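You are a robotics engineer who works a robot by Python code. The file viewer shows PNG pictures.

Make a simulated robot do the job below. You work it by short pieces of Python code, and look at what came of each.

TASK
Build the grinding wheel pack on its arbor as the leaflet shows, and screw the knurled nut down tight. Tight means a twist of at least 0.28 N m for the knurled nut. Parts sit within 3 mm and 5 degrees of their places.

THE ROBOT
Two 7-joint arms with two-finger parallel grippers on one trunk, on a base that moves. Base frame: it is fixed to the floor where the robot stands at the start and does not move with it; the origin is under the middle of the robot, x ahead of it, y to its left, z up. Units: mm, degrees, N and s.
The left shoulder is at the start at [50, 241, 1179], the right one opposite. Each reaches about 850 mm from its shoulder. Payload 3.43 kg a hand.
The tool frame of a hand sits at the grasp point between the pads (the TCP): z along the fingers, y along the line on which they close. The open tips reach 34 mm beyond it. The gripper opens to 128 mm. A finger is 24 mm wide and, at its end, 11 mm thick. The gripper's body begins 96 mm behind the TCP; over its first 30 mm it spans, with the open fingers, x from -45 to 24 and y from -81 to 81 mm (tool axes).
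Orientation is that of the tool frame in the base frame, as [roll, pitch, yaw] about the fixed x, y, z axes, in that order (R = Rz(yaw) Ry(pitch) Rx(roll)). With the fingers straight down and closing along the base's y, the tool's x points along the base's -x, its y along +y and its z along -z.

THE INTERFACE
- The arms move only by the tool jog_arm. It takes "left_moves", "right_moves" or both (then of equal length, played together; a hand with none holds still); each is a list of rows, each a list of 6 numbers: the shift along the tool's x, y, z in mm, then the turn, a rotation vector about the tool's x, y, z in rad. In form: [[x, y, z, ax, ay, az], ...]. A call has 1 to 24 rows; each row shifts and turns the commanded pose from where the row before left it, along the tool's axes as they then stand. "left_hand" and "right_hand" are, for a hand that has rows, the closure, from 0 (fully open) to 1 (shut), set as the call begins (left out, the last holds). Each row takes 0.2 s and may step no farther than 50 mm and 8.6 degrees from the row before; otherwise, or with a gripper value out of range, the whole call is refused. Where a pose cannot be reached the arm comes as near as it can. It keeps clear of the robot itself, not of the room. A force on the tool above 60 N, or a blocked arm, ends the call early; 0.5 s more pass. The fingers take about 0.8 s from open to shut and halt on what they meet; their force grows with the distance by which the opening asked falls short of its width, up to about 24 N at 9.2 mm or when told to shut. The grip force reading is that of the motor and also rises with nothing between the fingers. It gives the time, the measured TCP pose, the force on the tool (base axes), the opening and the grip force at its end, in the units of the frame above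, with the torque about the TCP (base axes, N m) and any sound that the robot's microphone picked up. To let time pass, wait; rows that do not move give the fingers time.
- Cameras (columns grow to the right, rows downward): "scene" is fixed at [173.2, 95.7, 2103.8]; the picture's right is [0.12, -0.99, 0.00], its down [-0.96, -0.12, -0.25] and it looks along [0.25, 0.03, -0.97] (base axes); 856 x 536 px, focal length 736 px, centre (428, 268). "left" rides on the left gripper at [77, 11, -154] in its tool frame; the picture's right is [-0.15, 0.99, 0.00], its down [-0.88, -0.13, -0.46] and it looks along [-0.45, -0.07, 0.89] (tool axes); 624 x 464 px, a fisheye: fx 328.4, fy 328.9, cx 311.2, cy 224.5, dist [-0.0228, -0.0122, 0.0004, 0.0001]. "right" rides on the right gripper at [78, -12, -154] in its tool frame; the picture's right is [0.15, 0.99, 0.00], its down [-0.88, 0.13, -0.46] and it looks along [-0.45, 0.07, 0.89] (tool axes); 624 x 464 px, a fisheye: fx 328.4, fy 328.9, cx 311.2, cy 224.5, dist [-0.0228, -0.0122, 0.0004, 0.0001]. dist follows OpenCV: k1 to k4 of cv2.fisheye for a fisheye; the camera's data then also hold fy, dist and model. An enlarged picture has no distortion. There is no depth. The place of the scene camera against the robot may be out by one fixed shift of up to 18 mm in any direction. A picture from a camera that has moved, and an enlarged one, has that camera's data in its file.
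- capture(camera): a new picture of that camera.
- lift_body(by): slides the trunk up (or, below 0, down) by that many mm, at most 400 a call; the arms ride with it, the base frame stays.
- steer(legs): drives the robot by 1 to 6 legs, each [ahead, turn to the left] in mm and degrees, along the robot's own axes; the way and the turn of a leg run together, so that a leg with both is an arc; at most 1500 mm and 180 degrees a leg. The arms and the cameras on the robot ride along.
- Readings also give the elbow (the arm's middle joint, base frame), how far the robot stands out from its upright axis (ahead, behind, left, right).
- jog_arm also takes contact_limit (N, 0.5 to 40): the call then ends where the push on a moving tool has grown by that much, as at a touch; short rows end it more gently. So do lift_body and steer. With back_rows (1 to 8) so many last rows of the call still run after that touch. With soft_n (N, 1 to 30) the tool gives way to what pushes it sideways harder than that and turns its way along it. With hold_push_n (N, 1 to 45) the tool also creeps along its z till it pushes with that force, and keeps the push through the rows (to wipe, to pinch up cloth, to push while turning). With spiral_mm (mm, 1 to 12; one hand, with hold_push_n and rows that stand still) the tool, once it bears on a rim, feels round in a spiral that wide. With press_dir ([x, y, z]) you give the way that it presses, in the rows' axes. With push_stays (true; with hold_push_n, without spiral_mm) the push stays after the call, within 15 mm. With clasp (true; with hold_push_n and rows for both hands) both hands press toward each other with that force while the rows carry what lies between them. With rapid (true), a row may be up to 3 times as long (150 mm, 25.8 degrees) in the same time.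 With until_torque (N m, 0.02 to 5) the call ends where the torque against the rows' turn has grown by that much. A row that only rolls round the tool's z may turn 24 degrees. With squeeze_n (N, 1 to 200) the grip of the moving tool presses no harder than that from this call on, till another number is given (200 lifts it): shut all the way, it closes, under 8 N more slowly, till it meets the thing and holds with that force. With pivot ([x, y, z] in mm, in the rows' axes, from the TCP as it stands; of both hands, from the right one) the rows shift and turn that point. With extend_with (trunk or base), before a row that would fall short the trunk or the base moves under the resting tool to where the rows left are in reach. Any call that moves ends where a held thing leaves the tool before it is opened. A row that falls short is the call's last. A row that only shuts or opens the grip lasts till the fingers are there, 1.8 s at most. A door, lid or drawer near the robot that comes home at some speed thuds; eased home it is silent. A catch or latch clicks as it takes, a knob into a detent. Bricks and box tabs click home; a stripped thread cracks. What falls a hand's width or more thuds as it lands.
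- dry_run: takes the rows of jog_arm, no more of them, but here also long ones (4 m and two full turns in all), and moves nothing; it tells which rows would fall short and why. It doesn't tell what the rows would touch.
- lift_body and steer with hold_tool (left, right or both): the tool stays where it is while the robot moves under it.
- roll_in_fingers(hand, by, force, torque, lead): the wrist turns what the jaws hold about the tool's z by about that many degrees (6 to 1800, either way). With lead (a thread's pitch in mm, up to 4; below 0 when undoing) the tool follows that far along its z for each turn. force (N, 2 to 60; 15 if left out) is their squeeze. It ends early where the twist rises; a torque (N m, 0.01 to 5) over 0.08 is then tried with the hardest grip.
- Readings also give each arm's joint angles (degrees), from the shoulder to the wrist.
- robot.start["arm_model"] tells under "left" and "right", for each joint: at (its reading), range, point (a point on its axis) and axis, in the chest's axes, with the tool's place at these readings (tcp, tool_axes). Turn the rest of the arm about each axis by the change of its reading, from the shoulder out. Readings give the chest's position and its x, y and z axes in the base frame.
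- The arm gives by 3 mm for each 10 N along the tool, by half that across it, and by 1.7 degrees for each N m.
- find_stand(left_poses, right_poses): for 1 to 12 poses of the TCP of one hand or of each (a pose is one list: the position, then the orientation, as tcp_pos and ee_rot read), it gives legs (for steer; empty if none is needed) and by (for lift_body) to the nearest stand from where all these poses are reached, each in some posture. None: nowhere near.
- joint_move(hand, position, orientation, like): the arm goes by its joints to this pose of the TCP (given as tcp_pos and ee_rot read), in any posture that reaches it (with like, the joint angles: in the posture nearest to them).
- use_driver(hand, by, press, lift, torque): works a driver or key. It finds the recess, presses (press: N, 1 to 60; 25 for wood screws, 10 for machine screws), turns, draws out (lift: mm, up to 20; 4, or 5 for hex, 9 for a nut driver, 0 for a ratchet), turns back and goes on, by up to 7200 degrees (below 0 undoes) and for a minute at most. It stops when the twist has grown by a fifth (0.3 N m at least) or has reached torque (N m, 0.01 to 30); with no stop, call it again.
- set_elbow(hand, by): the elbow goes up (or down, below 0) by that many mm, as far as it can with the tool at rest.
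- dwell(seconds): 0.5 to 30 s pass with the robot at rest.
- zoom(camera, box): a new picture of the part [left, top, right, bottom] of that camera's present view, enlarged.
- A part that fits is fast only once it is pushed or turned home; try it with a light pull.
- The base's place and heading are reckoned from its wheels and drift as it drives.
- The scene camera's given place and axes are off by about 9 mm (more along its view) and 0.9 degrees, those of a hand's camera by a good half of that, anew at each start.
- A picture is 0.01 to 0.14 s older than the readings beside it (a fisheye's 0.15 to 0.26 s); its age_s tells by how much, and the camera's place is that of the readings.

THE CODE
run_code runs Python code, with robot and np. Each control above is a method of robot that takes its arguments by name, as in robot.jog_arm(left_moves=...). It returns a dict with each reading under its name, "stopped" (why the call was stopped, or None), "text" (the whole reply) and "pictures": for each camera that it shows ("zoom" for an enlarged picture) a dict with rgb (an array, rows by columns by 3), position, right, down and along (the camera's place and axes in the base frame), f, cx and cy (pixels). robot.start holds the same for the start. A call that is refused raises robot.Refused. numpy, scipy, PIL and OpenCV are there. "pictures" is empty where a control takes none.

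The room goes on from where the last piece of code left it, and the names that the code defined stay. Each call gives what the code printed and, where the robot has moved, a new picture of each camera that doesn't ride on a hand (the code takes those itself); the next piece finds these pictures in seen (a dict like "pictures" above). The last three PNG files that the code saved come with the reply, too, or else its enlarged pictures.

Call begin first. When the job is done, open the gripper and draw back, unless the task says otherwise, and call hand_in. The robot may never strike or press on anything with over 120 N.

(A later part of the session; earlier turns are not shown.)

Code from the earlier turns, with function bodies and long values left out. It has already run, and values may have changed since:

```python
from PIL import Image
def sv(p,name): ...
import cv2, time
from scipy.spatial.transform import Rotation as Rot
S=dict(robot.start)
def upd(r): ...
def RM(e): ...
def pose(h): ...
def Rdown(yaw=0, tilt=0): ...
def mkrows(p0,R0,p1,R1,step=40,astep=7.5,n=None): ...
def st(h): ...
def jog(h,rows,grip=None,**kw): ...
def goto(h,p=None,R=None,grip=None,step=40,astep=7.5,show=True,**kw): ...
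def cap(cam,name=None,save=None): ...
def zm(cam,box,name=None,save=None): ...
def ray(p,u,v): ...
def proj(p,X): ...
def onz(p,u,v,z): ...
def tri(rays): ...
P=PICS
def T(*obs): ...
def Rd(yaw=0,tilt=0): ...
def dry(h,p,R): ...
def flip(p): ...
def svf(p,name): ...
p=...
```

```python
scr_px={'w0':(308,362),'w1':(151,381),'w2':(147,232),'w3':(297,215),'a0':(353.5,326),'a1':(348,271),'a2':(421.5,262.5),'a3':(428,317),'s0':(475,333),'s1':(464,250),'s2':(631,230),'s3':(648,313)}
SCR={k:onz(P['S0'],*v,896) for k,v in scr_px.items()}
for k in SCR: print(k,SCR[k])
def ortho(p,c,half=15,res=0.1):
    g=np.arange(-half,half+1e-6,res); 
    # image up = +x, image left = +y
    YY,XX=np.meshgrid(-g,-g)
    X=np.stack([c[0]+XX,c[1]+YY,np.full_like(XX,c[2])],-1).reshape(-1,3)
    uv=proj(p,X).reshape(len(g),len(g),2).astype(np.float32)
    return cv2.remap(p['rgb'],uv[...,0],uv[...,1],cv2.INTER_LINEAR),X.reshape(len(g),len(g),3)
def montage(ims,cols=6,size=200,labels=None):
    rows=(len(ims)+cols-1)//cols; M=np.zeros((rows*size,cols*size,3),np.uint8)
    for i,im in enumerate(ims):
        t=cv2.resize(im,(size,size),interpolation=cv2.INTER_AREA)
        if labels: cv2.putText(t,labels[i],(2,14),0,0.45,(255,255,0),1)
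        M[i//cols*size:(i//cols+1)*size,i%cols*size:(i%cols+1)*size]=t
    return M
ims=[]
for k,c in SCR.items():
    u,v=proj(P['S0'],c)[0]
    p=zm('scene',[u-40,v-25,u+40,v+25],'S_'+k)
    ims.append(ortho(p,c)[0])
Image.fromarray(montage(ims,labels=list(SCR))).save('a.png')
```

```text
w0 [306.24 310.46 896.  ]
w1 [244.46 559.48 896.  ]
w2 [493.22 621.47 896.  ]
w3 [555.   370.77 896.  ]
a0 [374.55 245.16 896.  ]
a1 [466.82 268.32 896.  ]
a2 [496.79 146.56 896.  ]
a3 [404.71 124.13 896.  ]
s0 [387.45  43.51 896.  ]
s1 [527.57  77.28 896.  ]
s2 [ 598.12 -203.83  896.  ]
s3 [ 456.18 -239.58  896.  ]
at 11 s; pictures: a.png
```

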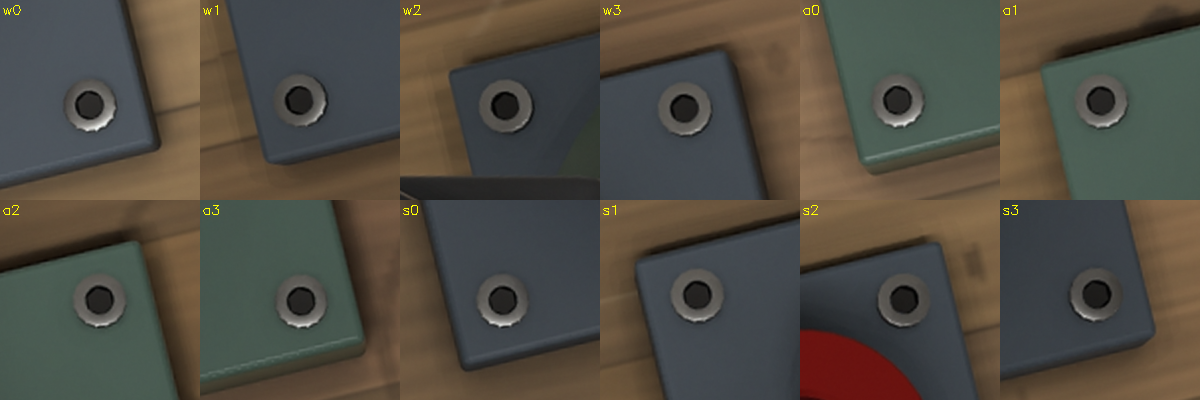

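```python
def findscrew(p,c,half=15,res=0.1):
    im,X=ortho(p,c,half,res)
    g=cv2.cvtColor(im,cv2.COLOR_RGB2GRAY).astype(np.float32); g=np.log(g+8)
    n=int(3.3/res); yy,xx=np.mgrid[-n:n+1,-n:n+1]*res; r=np.hypot(xx,yy)
    tpl=np.clip((r-1.85)/0.4,0,1).astype(np.float32); m=(r<3.3).astype(np.float32)
    t=(tpl-(tpl*m).sum()/m.sum())*m; t/=np.sqrt((t*t).sum())
    num=cv2.filter2D(g,-1,t); s1=cv2.filter2D(g,-1,m); s2=cv2.filter2D(g*g,-1,m)
    var=np.maximum(s2-s1*s1/m.sum(),0)+m.sum()*0.03**2
    ncc=num/np.sqrt(var); ncc[:n]=ncc[-n:]=0; ncc[:,:n]=ncc[:,-n:]=0
    i,j=np.unravel_index(ncc.argmax(),ncc.shape)
    im=im.copy(); cv2.circle(im,(int(j),int(i)),int(3.9/res),(0,255,0),1)
    return X[i,j],float(ncc[i,j]),im
OBS=[]  # (cam, picname, key, u,v,score)
for k,c in SCR.items():
    X,s,im=findscrew(P['S_'+k],c); u,v=proj(P['S_'+k],X)[0]; OBS.append(('scene','S_'+k,k,u,v,s)); print(k,round(s,2),end='; ')
SCR={k:c+np.array([-15,-5,0]) for k,c in SCR.items()}
def corr(p): return p
def vis(cam,u,v):
    if not(25<u<600 and 20<v<325): return False
    if np.hypot(u-311,v-224)>310: return False
    if cam=='left':
        polys=[[(188,190),(215,195),(215,240),(155,350),(50,350),(140,225)],[(410,155),(440,155),(530,220),(600,300),(490,320),(412,215)]]
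    else:
        polys=[[(185,160),(215,160),(215,215),(140,310),(50,290),(125,200)],[(405,190),(440,190),(500,240),(560,340),(460,345),(405,240)]]
    return all(cv2.pointPolygonTest(np.array(q,np.float32),(float(u),float(v)),False)<0 for q in polys)
NV=[0]
def collect(cam,half=18):
    NV[0]+=1; b=cap(cam,'V%d'%NV[0]); ims=[];lab=[]
    for k,c in SCR.items():
        u,v=proj(corr(b),c)[0]
        if not vis(cam,u,v): continue
        w=max(18,328*(half+6)/np.linalg.norm(c-b['position']))
        nm='V%d_%s'%(NV[0],k)
        p=zm(cam,[max(0,u-w),max(0,v-w),min(623,u+w),min(463,v+w)],nm)
        X,s,im=findscrew(corr(p),c,half); uu,vv=proj(corr(p),X)[0]
        OBS.append((cam,nm,k,uu,vv,s)); ims.append(im); lab.append('%s %.2f'%(nm,s))
    return ims,lab
IM=[];LB=[]
def cl(h,p,R):
    goto(h,p,R); upd(robot.dwell(seconds=0.5)); a,b=collect(h); IM.extend(a); LB.extend(b)
cl('left',[380,400,1100],Rd(0,0))
cl('left',[420,420,1100],Rd(-45,0))
cl('left',[420,420,1100],Rd(-90,0))
Image.fromarray(montage(IM,cols=7,size=170,labels=LB)).save('a.png')
print(S['left_joint angles'],S["left joints allow a turn about the tool's z of"])
```

```text
w0 0.81; w1 0.84; w2 0.89; w3 0.89; a0 0.84; a1 0.87; a2 0.86; a3 0.85; s0 0.85; s1 0.88; s2 0.88; s3 0.86; left t 11.7 p [ 377.9  400.6 1100.3] rot [ 179.6    0.1 -179.9] F [-0.7  0.2 -0.4] T [0.01 0.   0.01] w 128.1 ff 0.1 stop None
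left t 14.0 p [ 420.8  418.2 1098.8] rot [-179.8    0.2  135. ] F [ 0.6  0.5 -0.1] T [ 0.03  0.   -0.02] w 128.1 ff 0.1 stop None
left t 16.3 p [ 419.   421.2 1100.5] rot [-179.9   -0.2   89.7] F [ 0.1  0.3 -0.4] T [0.02 0.05 0.03] w 128.1 ff 0.0 stop None
[86.4, 71.9, -64.8, 99.0, 92.2, -111.8, -62.9] [110.0, -230.0]
at 17 s; pictures: scene, a.png
```

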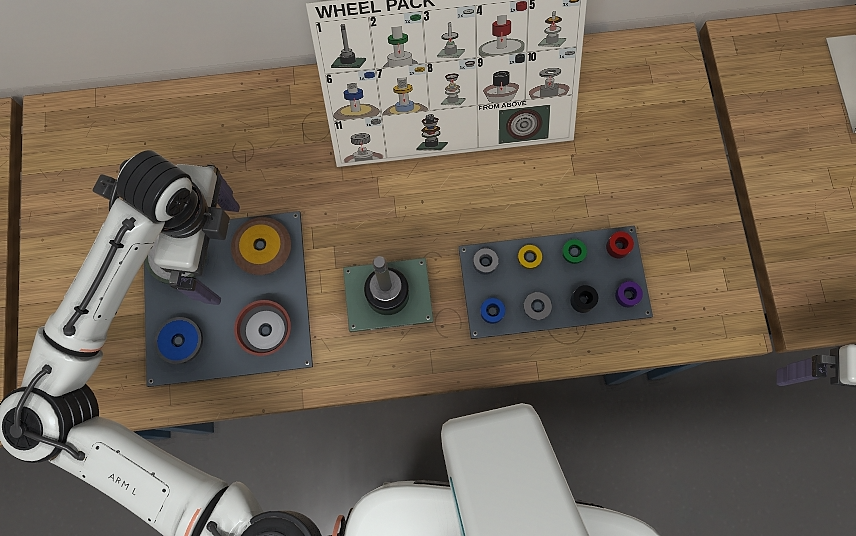

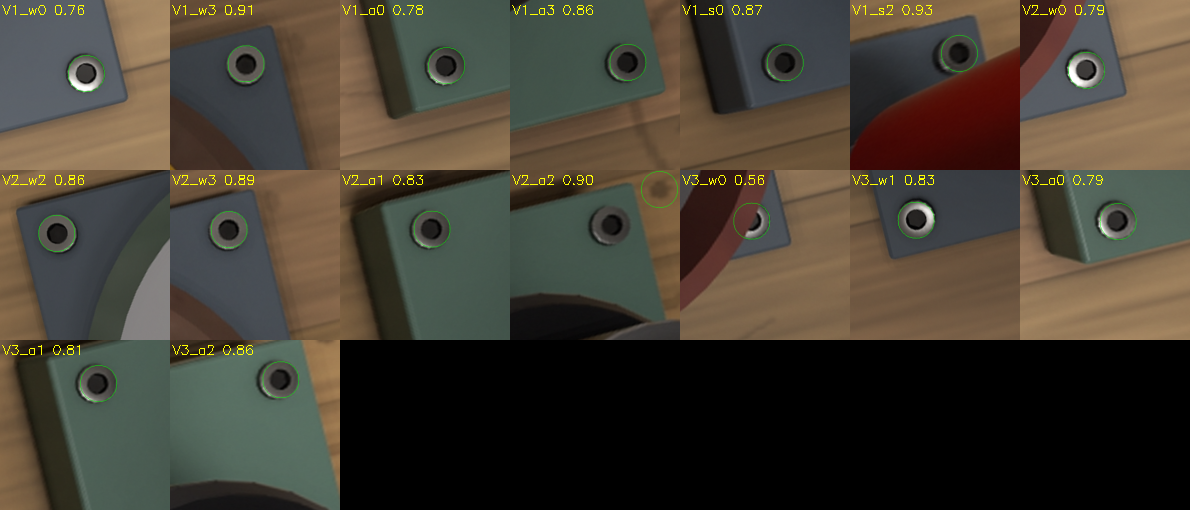

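```python
OBS=[o for o in OBS if o[1] not in('V2_a2','V3_w0')]
IM=[];LB=[]
cl('left',[420,400,1090],Rd(-140,0))
cl('left',[400,440,1030],Rd(-60,0))
cl('left',[420,440,1030],Rd(0,0))
cl('left',[440,400,1100],Rd(50,0))
cl('left',[440,380,1140],Rd(90,0))
print(S['left_joint angles'],S["left joints allow a turn about the tool's z of"])
cl('left',[430,360,1140],Rd(0,15))
Image.fromarray(montage(IM,cols=7,size=170,labels=LB)).save('a.png')
```

```text
left t 18.5 p [ 421.6  400.3 1089.7] rot [-180.     0.1   39.9] F [-0.4 -0.9 -0.6] T [0.01 0.01 0.  ] w 128.1 ff 0.1 stop None
left t 21.5 p [ 400.7  439.7 1029.5] rot [179.7   0.1 119.9] F [-0.3  1.3  0.3] T [ 0.    0.01 -0.04] w 128.1 ff 0.0 stop None
left t 24.2 p [ 418.8  440.  1030.5] rot [-179.7    0.1 -179.8] F [-0.2  0.   0. ] T [ 0.02 -0.04 -0.02] w 128.1 ff 0.1 stop None
left t 26.4 p [ 438.8  399.5 1099.4] rot [ 179.7   -0.1 -129.7] F [-0.1  0.3  0. ] T [ 0.02 -0.02  0.01] w 128.1 ff 0.1 stop None
left t 28.5 p [ 442.   381.4 1139.4] rot [-179.9    0.2  -89.9] F [-0.3 -0.6  0.3] T [ 0.01  0.04 -0.01] w 128.1 ff 0.0 stop None
[102.0, 64.3, -78.3, 94.9, 97.3, -112.0, 122.4] [290.0, -50.0]
left t 31.9 p [ 429.4  359.7 1141.4] rot [-179.8   14.9  179.7] F [-0.3 -0.4  0.2] T [-0.05  0.01 -0.02] w 128.1 ff 0.1 stop None
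at 32 s; pictures: scene, a.png
```

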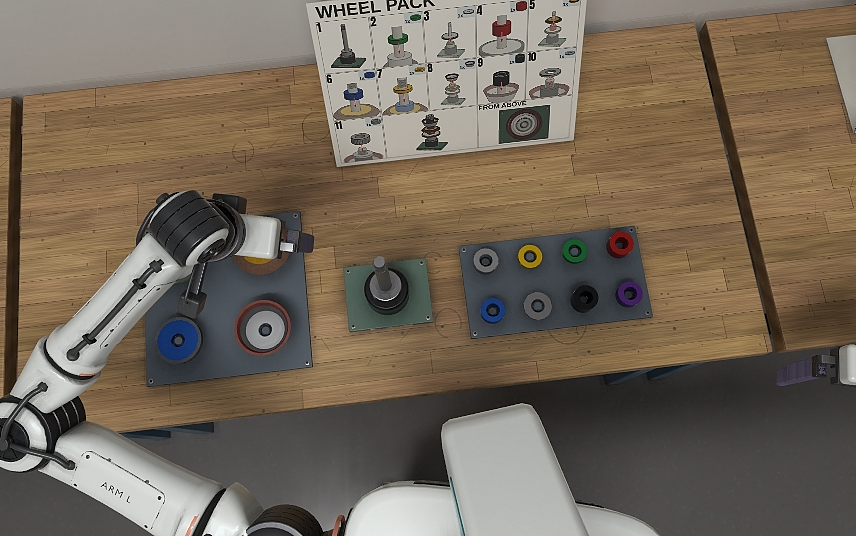

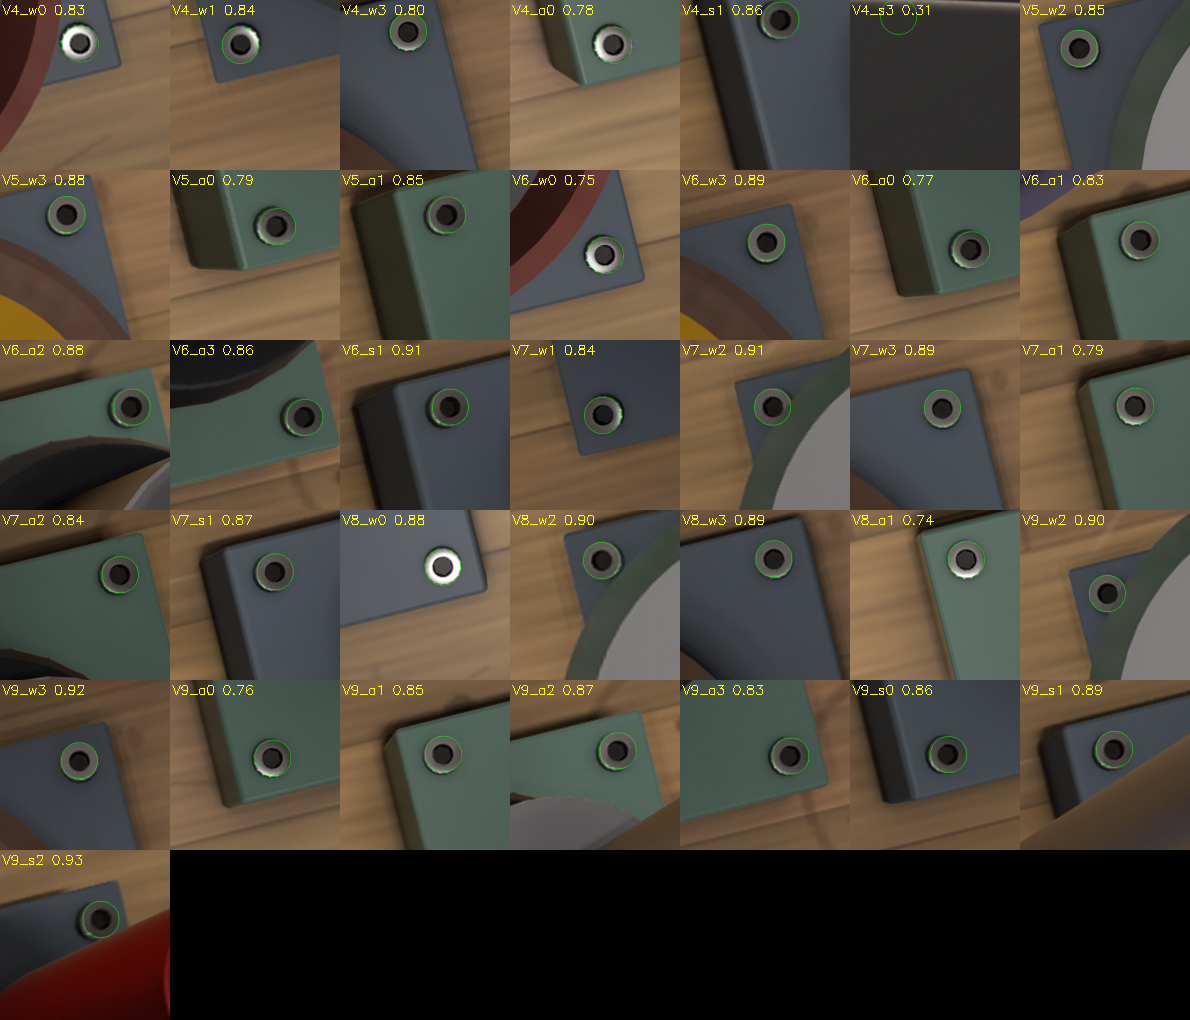

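```python
from scipy.optimize import least_squares
OBS=[o for o in OBS if o[5]>0.7]
CAL={'left':np.zeros(6),'right':np.zeros(6),'scene':np.zeros(6)}
def applycal(p,c):
    q=dict(p); A=np.stack([p['right'],p['down'],p['along']],1)
    B=A@Rot.from_rotvec(c[3:]/1000).as_matrix()
    q['position']=np.array(p['position'])+A@c[:3]; q['right'],q['down'],q['along']=B.T; return q
def camof(p):
    if 'tcp' not in p: return 'scene'
    t,R=p['tcp']; return 'left' if (R.T@(p['position']-t))[1]>0 else 'right'
def corr(p): return applycal(p,CAL[camof(p)])
def BA(cams=('left','scene'),show=True):
    keys=list(SCR)
    def unpack(x): return {c:x[6*i:6*i+6] for i,c in enumerate(cams)},dict(zip(keys,x[6*len(cams):].reshape(-1,3)))
    ob=[o for o in OBS if o[0] in cams]
    def res(x):
        C,X=unpack(x); out=[]
        for cam,nm,k,u,v,s in ob:
            q=applycal(P[nm],C[cam]); d=np.linalg.norm(X[k]-q['position'])
            out+=list((proj(q,X[k])[0]-[u,v])/q['f']*d)
        for c in cams: out+=list(C[c]/(np.array([10,10,10,15,15,15]) if c=='scene' else np.array([5,5,5,9,9,9]))*0.3)
        for g in 'was':
            z=np.array([X[k][2] for k in keys if k[0]==g]); out+=list((z-z.mean())*0.5)
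        return np.array(out)
    x0=np.concatenate([CAL[c] for c in cams]+[SCR[k] for k in keys])
    r=least_squares(res,x0,loss='soft_l1',f_scale=0.7)
    C,X=unpack(r.x); CAL.update(C); SCR.update(X)
    e=res(r.x)[:2*len(ob)].reshape(-1,2)
    print('rms',np.sqrt((e**2).mean()),CAL)
    if show:
        for k in X: print(k,X[k])
        by={}
        for o,ee in zip(ob,e): by.setdefault(o[1].split('_')[0],[]).append(ee)
        for k in by: print(k,len(by[k]),np.mean(by[k],0),np.std(by[k],0))
BA()
```

```text
rms 0.7676209462946799 {'left': array([  3.29,   6.93,  10.3 ,  12.35, -11.26,  11.45]), 'right': array([0., 0., 0., 0., 0., 0.]), 'scene': array([11.75, 12.79, 17.16,  1.18, -8.46, 14.26])}
w0 [298.82 308.8  897.95]
w1 [242.15 553.64 898.6 ]
w2 [488.06 612.4  896.75]
w3 [544.24 366.11 897.41]
a0 [365.45 241.37 901.38]
a1 [456.55 263.3  900.91]
a2 [483.93 143.36 900.96]
a3 [393.12 121.95 902.23]
s0 [376.2   42.79 898.6 ]
s1 [514.9   75.37 897.46]
s2 [ 579.55 -201.68  897.27]
s3 [ 440.5  -233.91  897.75]
S 12 [0. 0.] [0.19 0.21]
V1 6 [ 0.08 -0.22] [0.3  0.37]
V2 4 [-0.88  1.32] [0.41 0.35]
V3 4 [-0.33  0.15] [0.13 0.58]
V4 5 [-0.3  -0.47] [0.39 0.38]
V5 4 [-0.8  -0.54] [0.41 1.1 ]
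V6 7 [0.72 1.68] [0.42 0.29]
V7 6 [-0.44 -0.2 ] [0.4  0.93]
V8 4 [ 0.73 -0.91] [0.41 0.68]
V9 9 [ 0.39 -0.09] [0.29 0.33]
at 32 s; pictures: none, as the robot has not moved
```

```python
IM=[];LB=[]
cl('left',[420,200,1150],Rd(0,0))
cap('left','L6','b.png')
cl('left',[440,60,1140],Rd(0,0))
print(S['left_joint angles'],S['left_elbow'])
cl('left',[460,-30,1090],Rd(-40,0))
print(S['left_joint angles'],S['left_elbow'])
Image.fromarray(montage(IM,cols=7,size=170,labels=LB)).save('a.png')
p=cap('left','L7','c.png')
t,R=p['tcp']
pts=np.array([[x,y,34] for y in(-64,64) for x in(-12,12)])@R.T+t
print(proj(p,pts)); print(proj(corr(p),pts))
```

```text
left t 33.8 p [ 420.3  199.4 1150. ] rot [ 179.6    0.2 -179.7] F [ 0.3 -0.6 -1.3] T [-0.02  0.    0.  ] w 128.1 ff 0.1 stop None
left t 35.5 p [ 440.7   60.3 1138.9] rot [-180.     0.1  179.7] F [-0.7 -0.3  0.2] T [ 0.01 -0.03 -0.02] w 128.1 ff 0.3 stop None
[108.4, 21.4, -86.3, 91.1, 107.6, -99.5, 71.6] [329.9, 335.9, 1315.3]
left t 37.7 p [ 461.8  -31.8 1090.2] rot [179.7  -0.1 140.1] F [-0.4 -0.1  0.2] T [-0.05 -0.02 -0.01] w 128.1 ff 0.1 stop None
[101.8, 4.7, -87.1, 76.5, 100.5, -96.6, 32.8] [352.9, 247.0, 1286.9]
[[218.87 229.35]
 [209.4  196.59]
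 [411.32 204.11]
 [410.39 168.95]]
[[213.3  223.81]
 [202.97 189.31]
 [414.32 194.53]
 [412.48 157.11]]
at 38 s; pictures: scene, b.png, a.png, c.png
```

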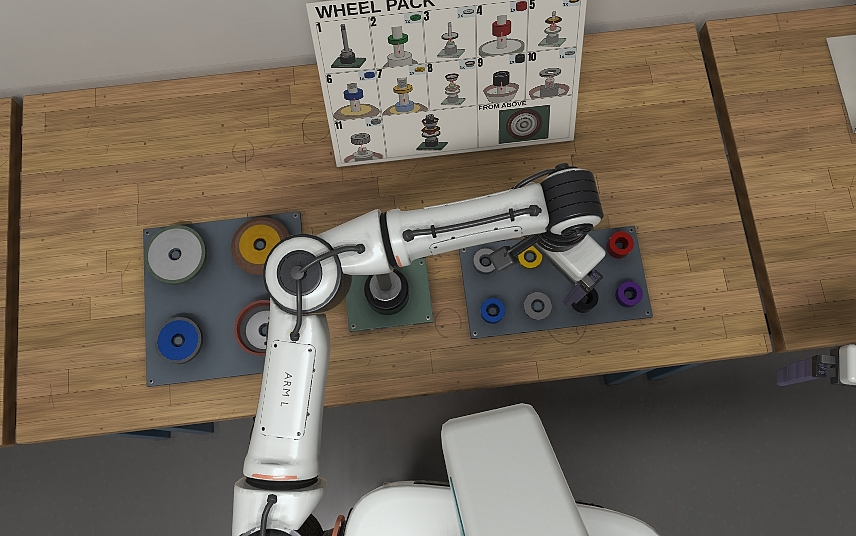

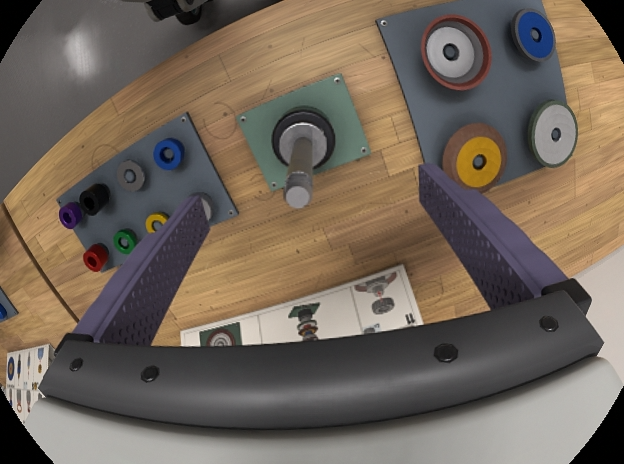

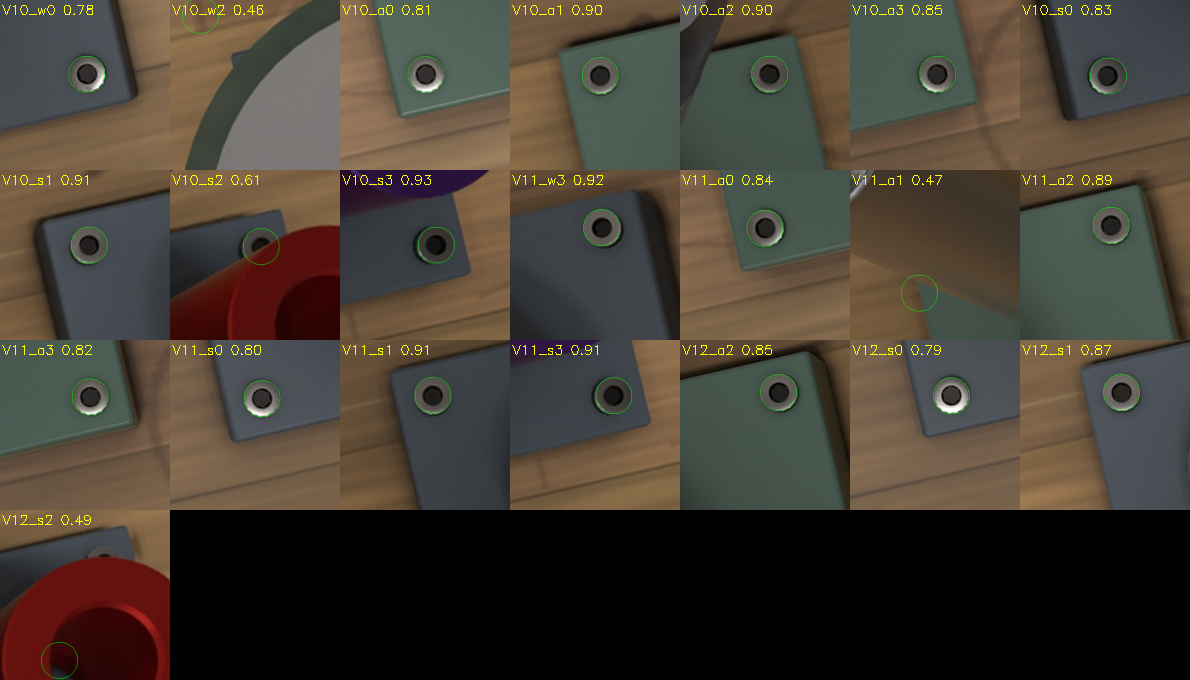

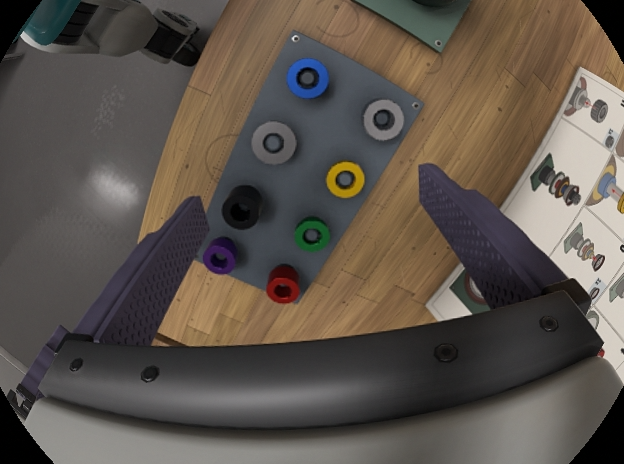

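```python
OBS=[o for o in OBS if o[5]>0.7]
BA()
def mark(p,pts,col=(0,255,0),im=None):
    im=p['rgb'].copy() if im is None else im
    for u,v in proj(p,pts): cv2.drawMarker(im,(int(round(u)),int(round(v))),col,cv2.MARKER_CROSS,10,1)
    return im
a=zm('left',[160,170,250,260],'Fa'); b=zm('left',[390,140,480,230],'Fb')
Image.fromarray(np.hstack([mark(corr(q),pts,im=mark(q,pts,(255,0,0))) for q in(a,b)])).save('a.png')
a=zm('left',[240,50,410,220],'L7a'); b=zm('left',[190,150,360,320],'L7b')
Image.fromarray(np.hstack([a['rgb'],b['rgb']])).save('b.png')
```

```text
rms 0.8769132249017814 {'left': array([ 1.44,  4.3 , 11.48,  9.42, -3.81, -0.3 ]), 'right': array([0., 0., 0., 0., 0., 0.]), 'scene': array([ 7.81,  8.54, 10.5 , -0.01, -3.81,  1.05])}
w0 [299.03 306.83 893.84]
w1 [238.93 552.38 894.17]
w2 [485.56 614.27 892.43]
w3 [545.55 367.48 893.39]
a0 [367.18 240.12 897.97]
a1 [458.38 262.68 897.05]
a2 [487.88 142.17 896.78]
a3 [396.55 119.97 898.65]
s0 [380.82  39.35 893.55]
s1 [520.07  73.94 892.82]
s2 [ 589.66 -205.77  892.41]
s3 [ 449.5  -240.04  892.42]
S 12 [0.   0.01] [0.18 0.23]
V1 6 [-0.54 -0.1 ] [0.86 0.38]
V2 4 [-0.81  1.47] [0.38 0.62]
V3 4 [-0.45  0.22] [0.14 0.46]
V4 5 [-0.05 -0.22] [0.23 0.34]
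V5 4 [-1.22 -0.25] [0.45 0.53]
V6 7 [1.33 1.35] [0.54 0.27]
V7 6 [-0.46  0.17] [0.25 0.64]
V8 4 [ 0.87 -0.61] [0.45 0.28]
V9 9 [ 1.75 -0.29] [0.31 0.49]
V10 8 [-0.18  0.85] [0.19 0.24]
V11 7 [-0.49 -1.08] [0.25 0.29]
V12 3 [ 0.54 -0.51] [0.36 0.17]
at 38 s; pictures: a.png, b.png
```

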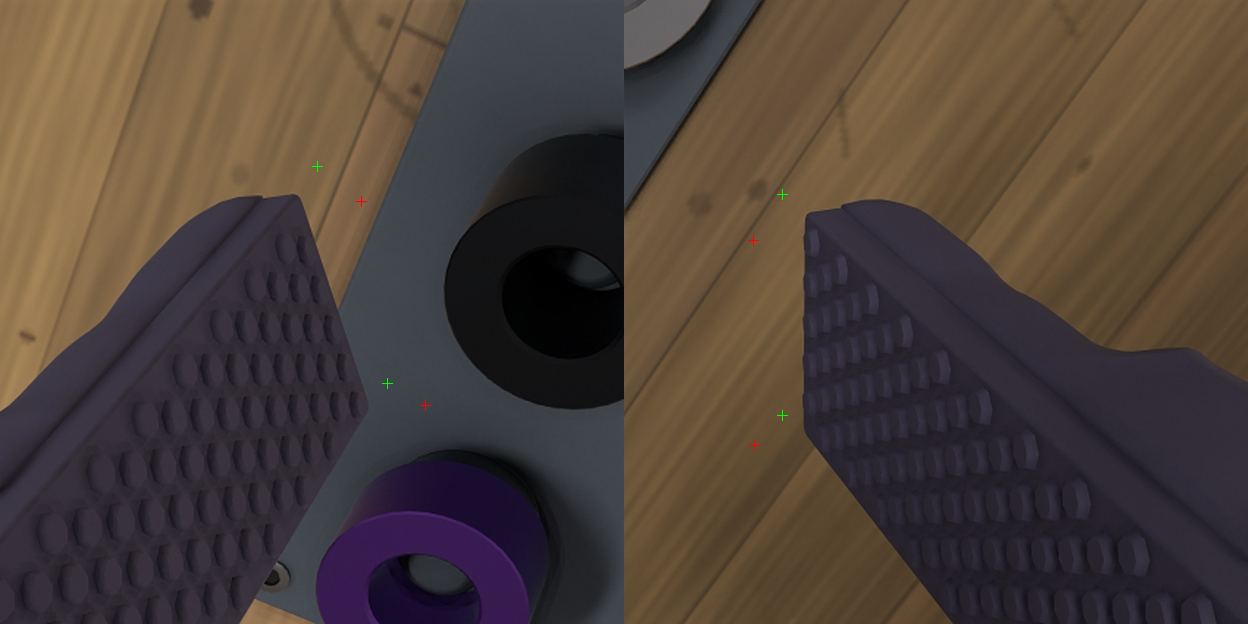

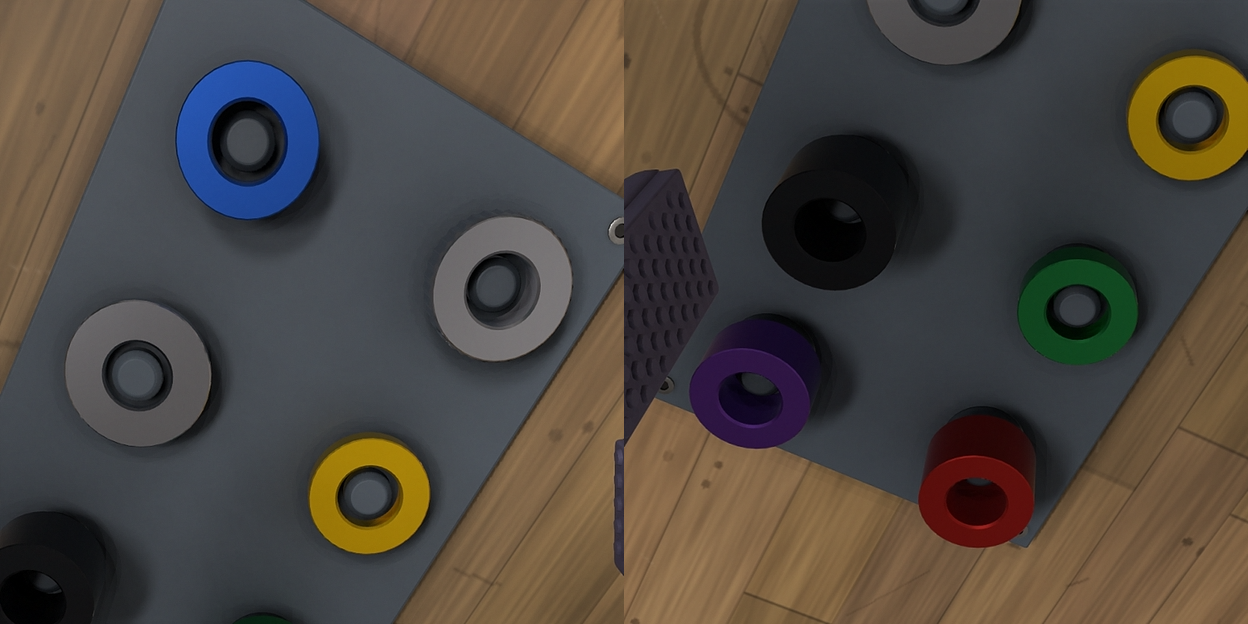

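```python
FT=[('Fa',297,194,(1,-1)),('Fa',368,408,(-1,-1)),('Fb',805-624,213,(1,1)),('Fb',804-624,430,(-1,1))]
def applypose(p,d):
    t,R=p['tcp']; q=dict(p); Q=Rot.from_rotvec(d[3:]/1000).as_matrix(); 
    q['position']=t+d[:3]+Q@(p['position']-t)
    for k in('right','down','along'): q[k]=Q@p[k]
    return q
DV={}
def BA2(st_=0.7,sr=2.5,cams=('left','scene')):
    keys=list(SCR); ob=[o for o in OBS if o[0] in cams]
    views=sorted({o[1].split('_')[0] for o in ob if o[0]!='scene'},key=lambda s:int(s[1:]))
    nc=6*len(cams)
    def unpack(x):
        return {c:x[6*i:6*i+6] for i,c in enumerate(cams)},dict(zip(keys,x[nc:nc+36].reshape(-1,3))),x[nc+36:nc+39],dict(zip(views,x[nc+39:].reshape(-1,6)))
    def res(x):
        C,X,F,D=unpack(x); out=[]
        for cam,nm,k,u,v,s in ob:
            q=applycal(P[nm],C[cam])
            if cam!='scene': q=applypose(q,D[nm.split('_')[0]])
            d=np.linalg.norm(X[k]-q['position'])
            out+=list((proj(q,X[k])[0]-[u,v])/q['f']*d/0.2)
        for nm,u,v,(sx,sy) in FT:
            q=applycal(P[nm],C['left']); t,R=q['tcp']
            out+=list((proj(q,t+R@(F*[sx,sy,1]))[0]-[u,v])/q['f']*200/0.3)
        out+=list((F-[11.8,65,33.5])/[0.5,0.8,1.0])
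        for c in cams: out+=list(C[c]/(np.array([10,10,14,15,15,15]) if c=='scene' else np.array([5,5,8,9,9,9])))
        for g in('ws','a'):
            z=np.array([X[k][2] for k in keys if k[0] in g]); out+=list((z-z.mean())/0.3)
        for v in views: out+=list(D[v]/np.array([st_]*3+[sr]*3))
        return np.array(out)
    x0=np.concatenate([CAL[c] for c in cams]+[SCR[k] for k in keys]+[[11.8,65,33.5]]+[DV.get(v,np.zeros(6)) for v in views])
    r=least_squares(res,x0,loss='soft_l1',f_scale=2,max_nfev=25)
    C,X,F,D=unpack(r.x); CAL.update(C); SCR.update(X); DV.update(D)
    e=res(r.x)[:2*len(ob)]*0.2
    cov=np.linalg.inv(r.jac.T@r.jac); sd=np.sqrt(np.diag(cov))
    print('rms',np.sqrt((e**2).mean()),'cost',r.cost,CAL,'F',F,'sd',sd[:nc+3])
    for k in X: print(k,X[k])
    for v in views: print(v,D[v])
t0=time.time(); BA2(); print(time.time()-t0)
```

```text
rms 0.03140864374777352 cost 16.931757249894396 {'left': array([ 1.32,  0.99, 12.27,  2.54, -3.91,  0.92]), 'right': array([0., 0., 0., 0., 0., 0.]), 'scene': array([ 8.06,  5.8 , 12.06, -2.68, -3.9 ,  1.24])} F [11.79 65.6  33.23] sd [0.27 0.51 1.15 1.15 1.17 1.31 2.33 3.06 2.12 2.5  1.91 1.42 0.38 0.35 1.26]
w0 [299.27 306.64 891.74]
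w1 [238.71 552.99 891.7 ]
w2 [485.02 613.49 891.67]
w3 [545.69 367.22 891.66]
a0 [367.09 240.03 895.84]
a1 [458.27 262.41 895.79]
a2 [487.86 142.15 895.75]
a3 [396.7  119.73 895.71]
s0 [380.41  39.54 891.63]
s1 [520.13  73.94 891.69]
s2 [ 588.86 -205.67  891.67]
s3 [ 449.12 -240.07  891.7 ]
V1 [ 0.1  -0.04 -0.12  0.58 -0.88 -1.19]
V2 [ 0.44 -1.02 -0.38 -2.14 -0.09 -0.12]
V3 [-0.16  0.32  0.34  0.44  0.92  0.38]
V4 [ 0.28 -0.   -0.41 -0.06 -0.8  -0.68]
V5 [-0.77 -0.26 -0.35 -1.19  0.43  1.18]
V6 [ 1.22  0.84  0.1  -0.26 -2.47  1.62]
V7 [ 0.21 -0.06  1.12 -1.44 -0.61  1.14]
V8 [-0.54 -0.5  -0.54 -1.39  1.36  0.18]
V9 [-0.21  1.09  0.35  1.07  0.98 -0.41]
V10 [ 0.2  -0.2   0.65 -0.17 -0.59  0.7 ]
V11 [-0.71 -0.47 -0.37  0.12  1.71 -0.15]
V12 [ 0.05  0.47 -0.12  0.99 -0.12 -0.39]
8.532799482345581
at 38 s; pictures: none, as the robot has not moved
```

```python
st('right')
for p,R in (([320,-360,1020],Rd(75,55)),([350,-380,1020],Rd(75,55)),([300,-330,1020],Rd(65,55))):
    dry('right',p,R)
```

```text
right t 38.2 p [ 350.1 -475.8 1034.6] rot [ 179.9    0.  -180. ] F [-0.2  0.   0.3] T [ 0.02  0.03 -0.03] w 128.0 ff 0.0 stop None
every row is in reach
every row is in reach
every row is in reach
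at 38 s; pictures: scene
```

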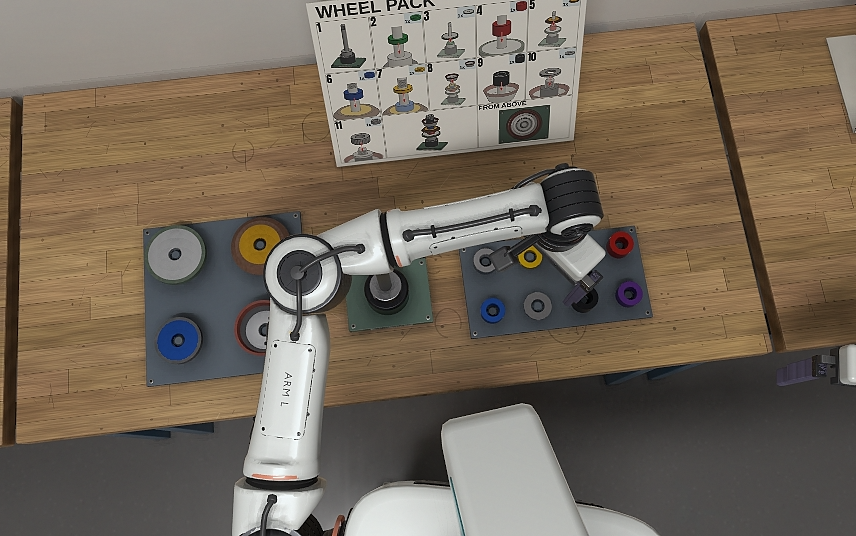

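```python
goto('right',[350,-350,1015],Rd(78,55)); print(S['right_joint angles'],S['right_elbow'])
upd(robot.dwell(seconds=0.5))
p=cap('right','R1'); svf(p,'a.png')
a,b=collect('right',half=25)
Image.fromarray(montage(a,cols=6,size=200,labels=b)).save('b.png')
```

```text
right t 41.2 p [ 350.2 -350.3 1014. ] rot [-179.9   54.9 -101.8] F [-0.4 -0.1 -0.2] T [-0.01 -0.01  0.  ] w 128.0 ff 0.1 stop None
[52.6, 99.7, -71.5, 105.2, 150.5, -64.3, -96.6] [26.0, -550.5, 1249.5]
at 42 s; pictures: scene, a.png, b.png
```

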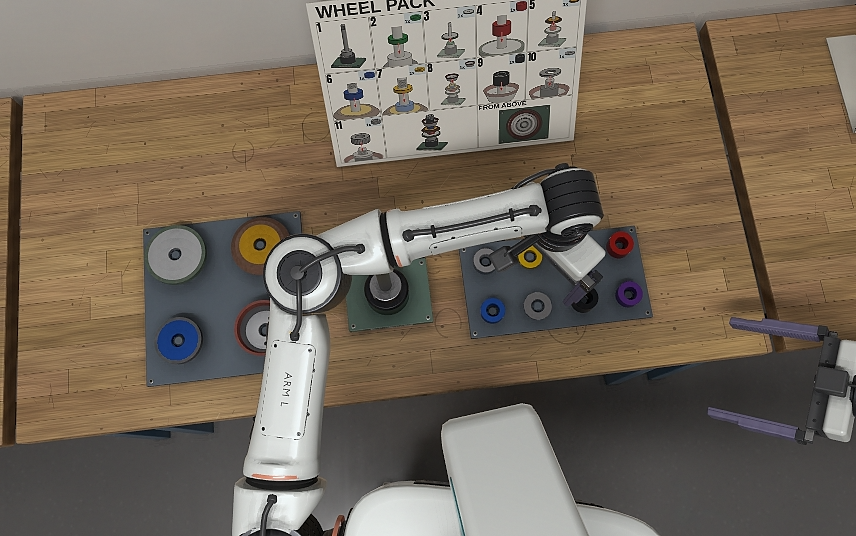

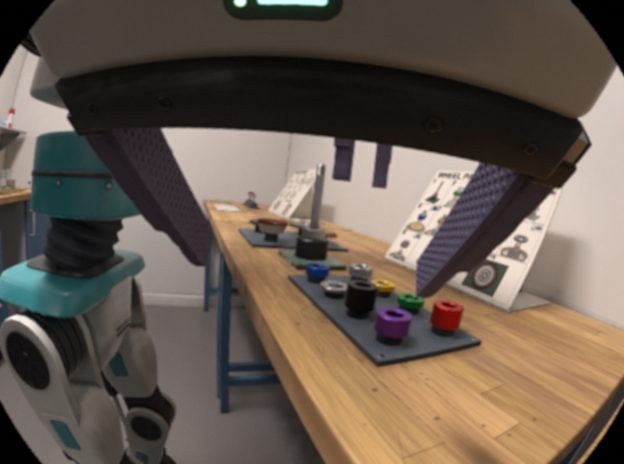

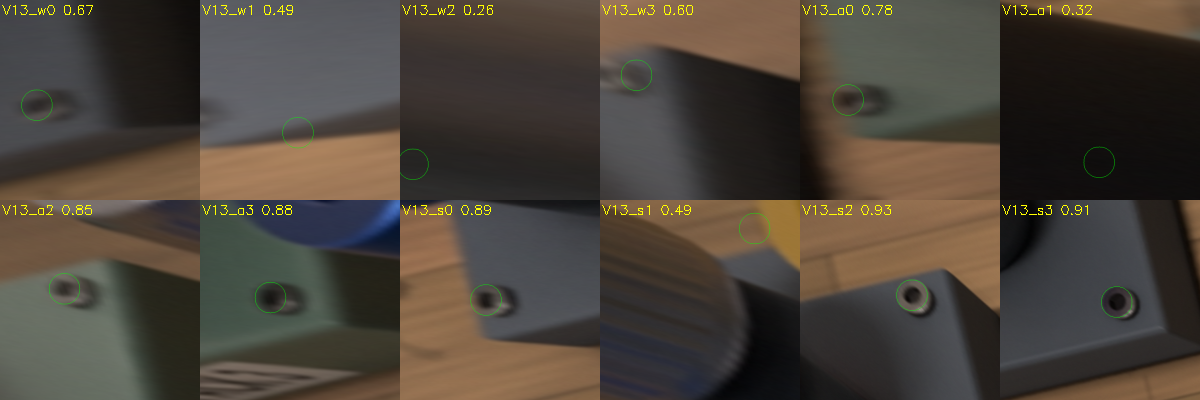

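```python
ob=[o for o in OBS if o[0]=='right' and o[2] in('w0','a0','a2','a3','s0','s2','s3')]
OBS=[o for o in OBS if o[0]!='right']
def fitright(ob):
    def res(c):
        out=[]
        for cam,nm,k,u,v,s in ob:
            q=applycal(P[nm],c); out+=list((proj(q,SCR[k])[0]-[u,v])/q['f']*np.linalg.norm(SCR[k]-q['position'])/0.25)
        return np.r_[out,c/np.array([5,5,10,9,9,9])]
    r=least_squares(res,CAL['right']); CAL['right']=r.x; print(r.x,res(r.x)[:-6]*0.25)
fitright(ob)
def zat(cam,X,half,name=None,D=None):
    b=BASE[cam] if cam in BASE else cap(cam)
    q=corr(b); u,v=proj(q,X)[0]; w=b['f']*half/np.linalg.norm(np.array(X)-q['position'])
    w=max(w,12)
    if cam=='scene': box=[u-1.6*w,v-w,u+1.6*w,v+w]
    else: box=[max(0,u-w),max(0,v-w),min(623,u+w),min(463,v+w)]
    return zm(cam,box,name)
BASE={'scene':P['S0']}
a=zat('right',[430,190,975],105,'Ra'); b=zat('right',[470,-50,910],90,'Rb'); c=zat('right',[520,-170,910],80,'Rc')
for q,n in((a,'a.png'),(b,'b.png'),(c,'c.png')): svf(q,n)
```

```text
[-0.93  1.84  6.34  5.97  1.67  0.87] [ 0.12  0.03 -0.23  0.01  0.06  0.01  0.03 -0.05  0.04 -0.04 -0.01 -0.02 -0.01  0.07]
at 42 s; pictures: a.png, b.png, c.png
```

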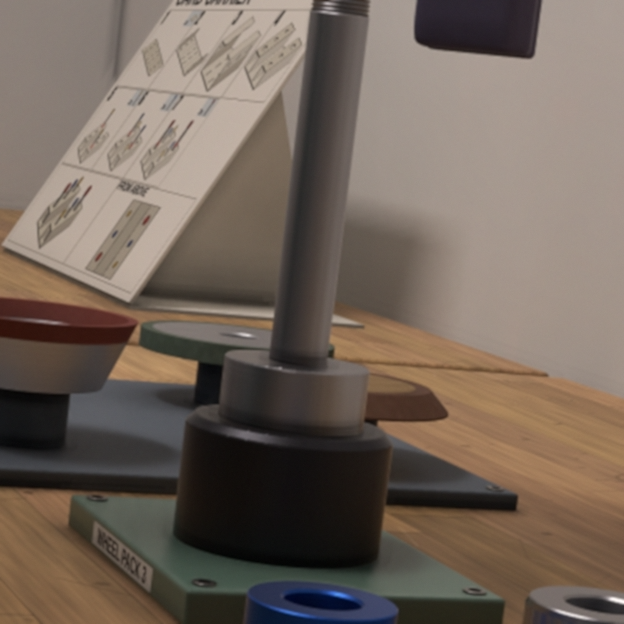

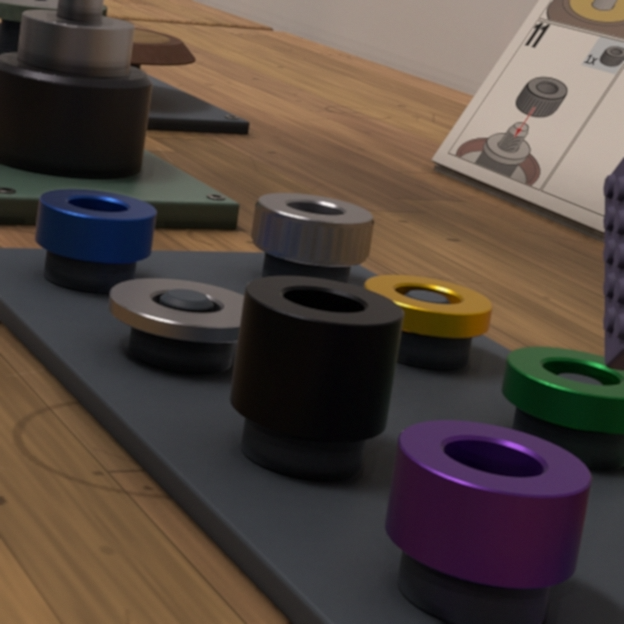

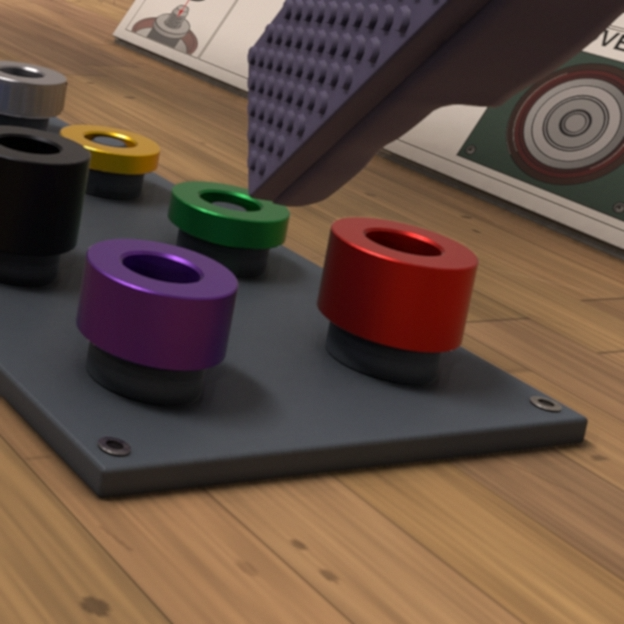

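```python
from scipy.ndimage import map_coordinates, gaussian_filter
def circ(c,r,n=90,a0=0,a1=360):
    a=np.radians(np.linspace(a0,a1,n,endpoint=False)); return np.stack([c[0]+r*np.cos(a),c[1]+r*np.sin(a),np.full(n,c[2])],1)
def edges(q,c,r,wmm,n=90,a0=0,a1=360,minG=1.5):
    if '_g' not in q: q['_g']=[gaussian_filter(np.sqrt(q['rgb'][...,k].astype(float)+4)*12,1.0) for k in range(3)]
    X=circ(c,r,n,a0,a1); uv=proj(q,X); uv2=proj(q,circ(c,r,n,a0+0.5,a1+0.5)); tg=uv2-uv; tg/=np.linalg.norm(tg,axis=1)[:,None]; nr=np.stack([tg[:,1],-tg[:,0]],1)
    w=wmm*q['f']/np.linalg.norm(np.array(c)-q['position']); s=np.arange(-w-1,w+1.01,0.25); H,W=q['rgb'].shape[:2]; out=[]
    for i in range(n):
        pp=uv[i]+s[:,None]*nr[i]
        if pp.min()<1 or pp[:,0].max()>W-2 or pp[:,1].max()>H-2: continue
        v=np.array([map_coordinates(g,[pp[:,1],pp[:,0]],order=1) for g in q['_g']])
        g=np.linalg.norm(v[:,8:]-v[:,:-8],axis=0)/2; j=g.argmax()
        if g[j]>minG and 0<j<len(g)-1: out.append(pp[j+4])
    return np.array(out).reshape(-1,2)
def cdist(q,c,r,E):
    uv=proj(q,circ(c,r,240)); d=np.linalg.norm(E[:,None]-uv[None],axis=2); j=d.argmin(1)
    tg=uv[(j+1)%240]-uv[j-1]; tg/=np.linalg.norm(tg,axis=1)[:,None]
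    return ((E-uv[j])*np.stack([tg[:,1],-tg[:,0]],1)).sum(1)/q['f']*np.linalg.norm(np.array(c)-q['position'])
def fitc(qs,c,r,free='xyzr',ws=(3,1.5,0.8,0.6),arcs=None,fs=0.15):
    x=np.array([*c,r],float); idx=['xyzr'.index(k) for k in free]
    for w in ws:
        Es=[edges(q,x[:3],x[3],w,**({} if not arcs or arcs[i] is None else dict(a0=arcs[i][0],a1=arcs[i][1]))) for i,q in enumerate(qs)]
        def res(y):
            z=x.copy(); z[idx]=y
            return np.concatenate([cdist(q,z[:3],z[3],E) for q,E in zip(qs,Es) if len(E)])
        s=least_squares(res,x[idx],loss='cauchy',f_scale=max(fs,w/5),diff_step=None,x_scale=1.0); x[idx]=s.x
    e=res(x[idx]); return x,float(np.median(abs(e))),[len(E) for E in Es]
def drawc(q,cs,im=None,col=(0,255,0),n=60):
    im=q['rgb'].copy() if im is None else im
    for x in cs:
        for u,v in proj(q,circ(x[:3],x[3],n)):
            if abs(u)<5000 and abs(v)<5000: cv2.circle(im,(int(round(u)),int(round(v))),1,col,-1)
    return im
La=applypose(corr(P['L7a']),DV['V12']); Lb=applypose(corr(P['L7b']),DV['V12'])
Rb=corr(P['Rb']); Rc=corr(P['Rc']); Ra=corr(P['Ra'])
def fr(q,u,v): return ray(q,623-u,623-v)
init={'blue':(La,248,141,Rb,98,205),'nut':(La,503,289,Rb,314,208),'washer':(La,138,374,Rb,183,299),'yellow':(La,370,496,Rb,428,293),
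 'black':(Lb,829-624,228,Rb,323,299),'green':(Lb,1078-624,311,Rc,230,202),'red':(Lb,977-624,501,Rc,403,241),'purple':(Lb,750-624,398,Rc,162,267)}
PART={}
for k,(a,u,v,b,u2,v2) in init.items():
    X,e=tri([ray(a,u,v),fr(b,u2,v2)])
    x,m,n=fitc([a,b],X,22 if k=='washer' else 20 if k in('nut','black') else 19,ws=(2.5,1.2,0.7))
    PART[k]=x; print(k,X,np.array(e),x,round(m,2),n)
cs=list(PART.values())
Image.fromarray(np.hstack([drawc(La,cs),drawc(Lb,cs)])).save('a.png')
Image.fromarray(np.hstack([drawc(Rb,cs)[::-1,::-1],drawc(Rc,cs)[::-1,::-1]])).save('b.png')
```

```text
blue [417.22  16.51 916.81] [0.22 0.22] [417.13  16.16 917.15  19.58] 0.11 [90, 80]
nut [498.61  36.81 917.91] [0. 0.] [498.68  36.29 918.11  20.18] 0.08 [90, 85]
washer [434.48 -55.89 907.79] [0.32 0.32] [435.01 -56.41 907.37  22.77] 0.11 [90, 71]
yellow [516.63 -35.97 910.29] [0.24 0.24] [516.46 -36.44 910.28  19.81] 0.09 [90, 88]
black [ 452.72 -128.73  932.12] [0.32 0.32] [ 452.85 -129.34  932.34   19.95] 0.08 [86, 83]
green [ 534.51 -108.94  911.64] [0.25 0.25] [ 534.2  -109.3   912.35   19.92] 0.1 [88, 79]
red [ 552.46 -181.52  927.32] [0.27 0.27] [ 552.21 -181.98  927.31   19.92] 0.08 [90, 87]
purple [ 470.98 -201.89  922.16] [0.27 0.27] [ 470.76 -202.14  922.37   19.97] 0.09 [90, 88]
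at 42 s; pictures: a.png, b.png
```

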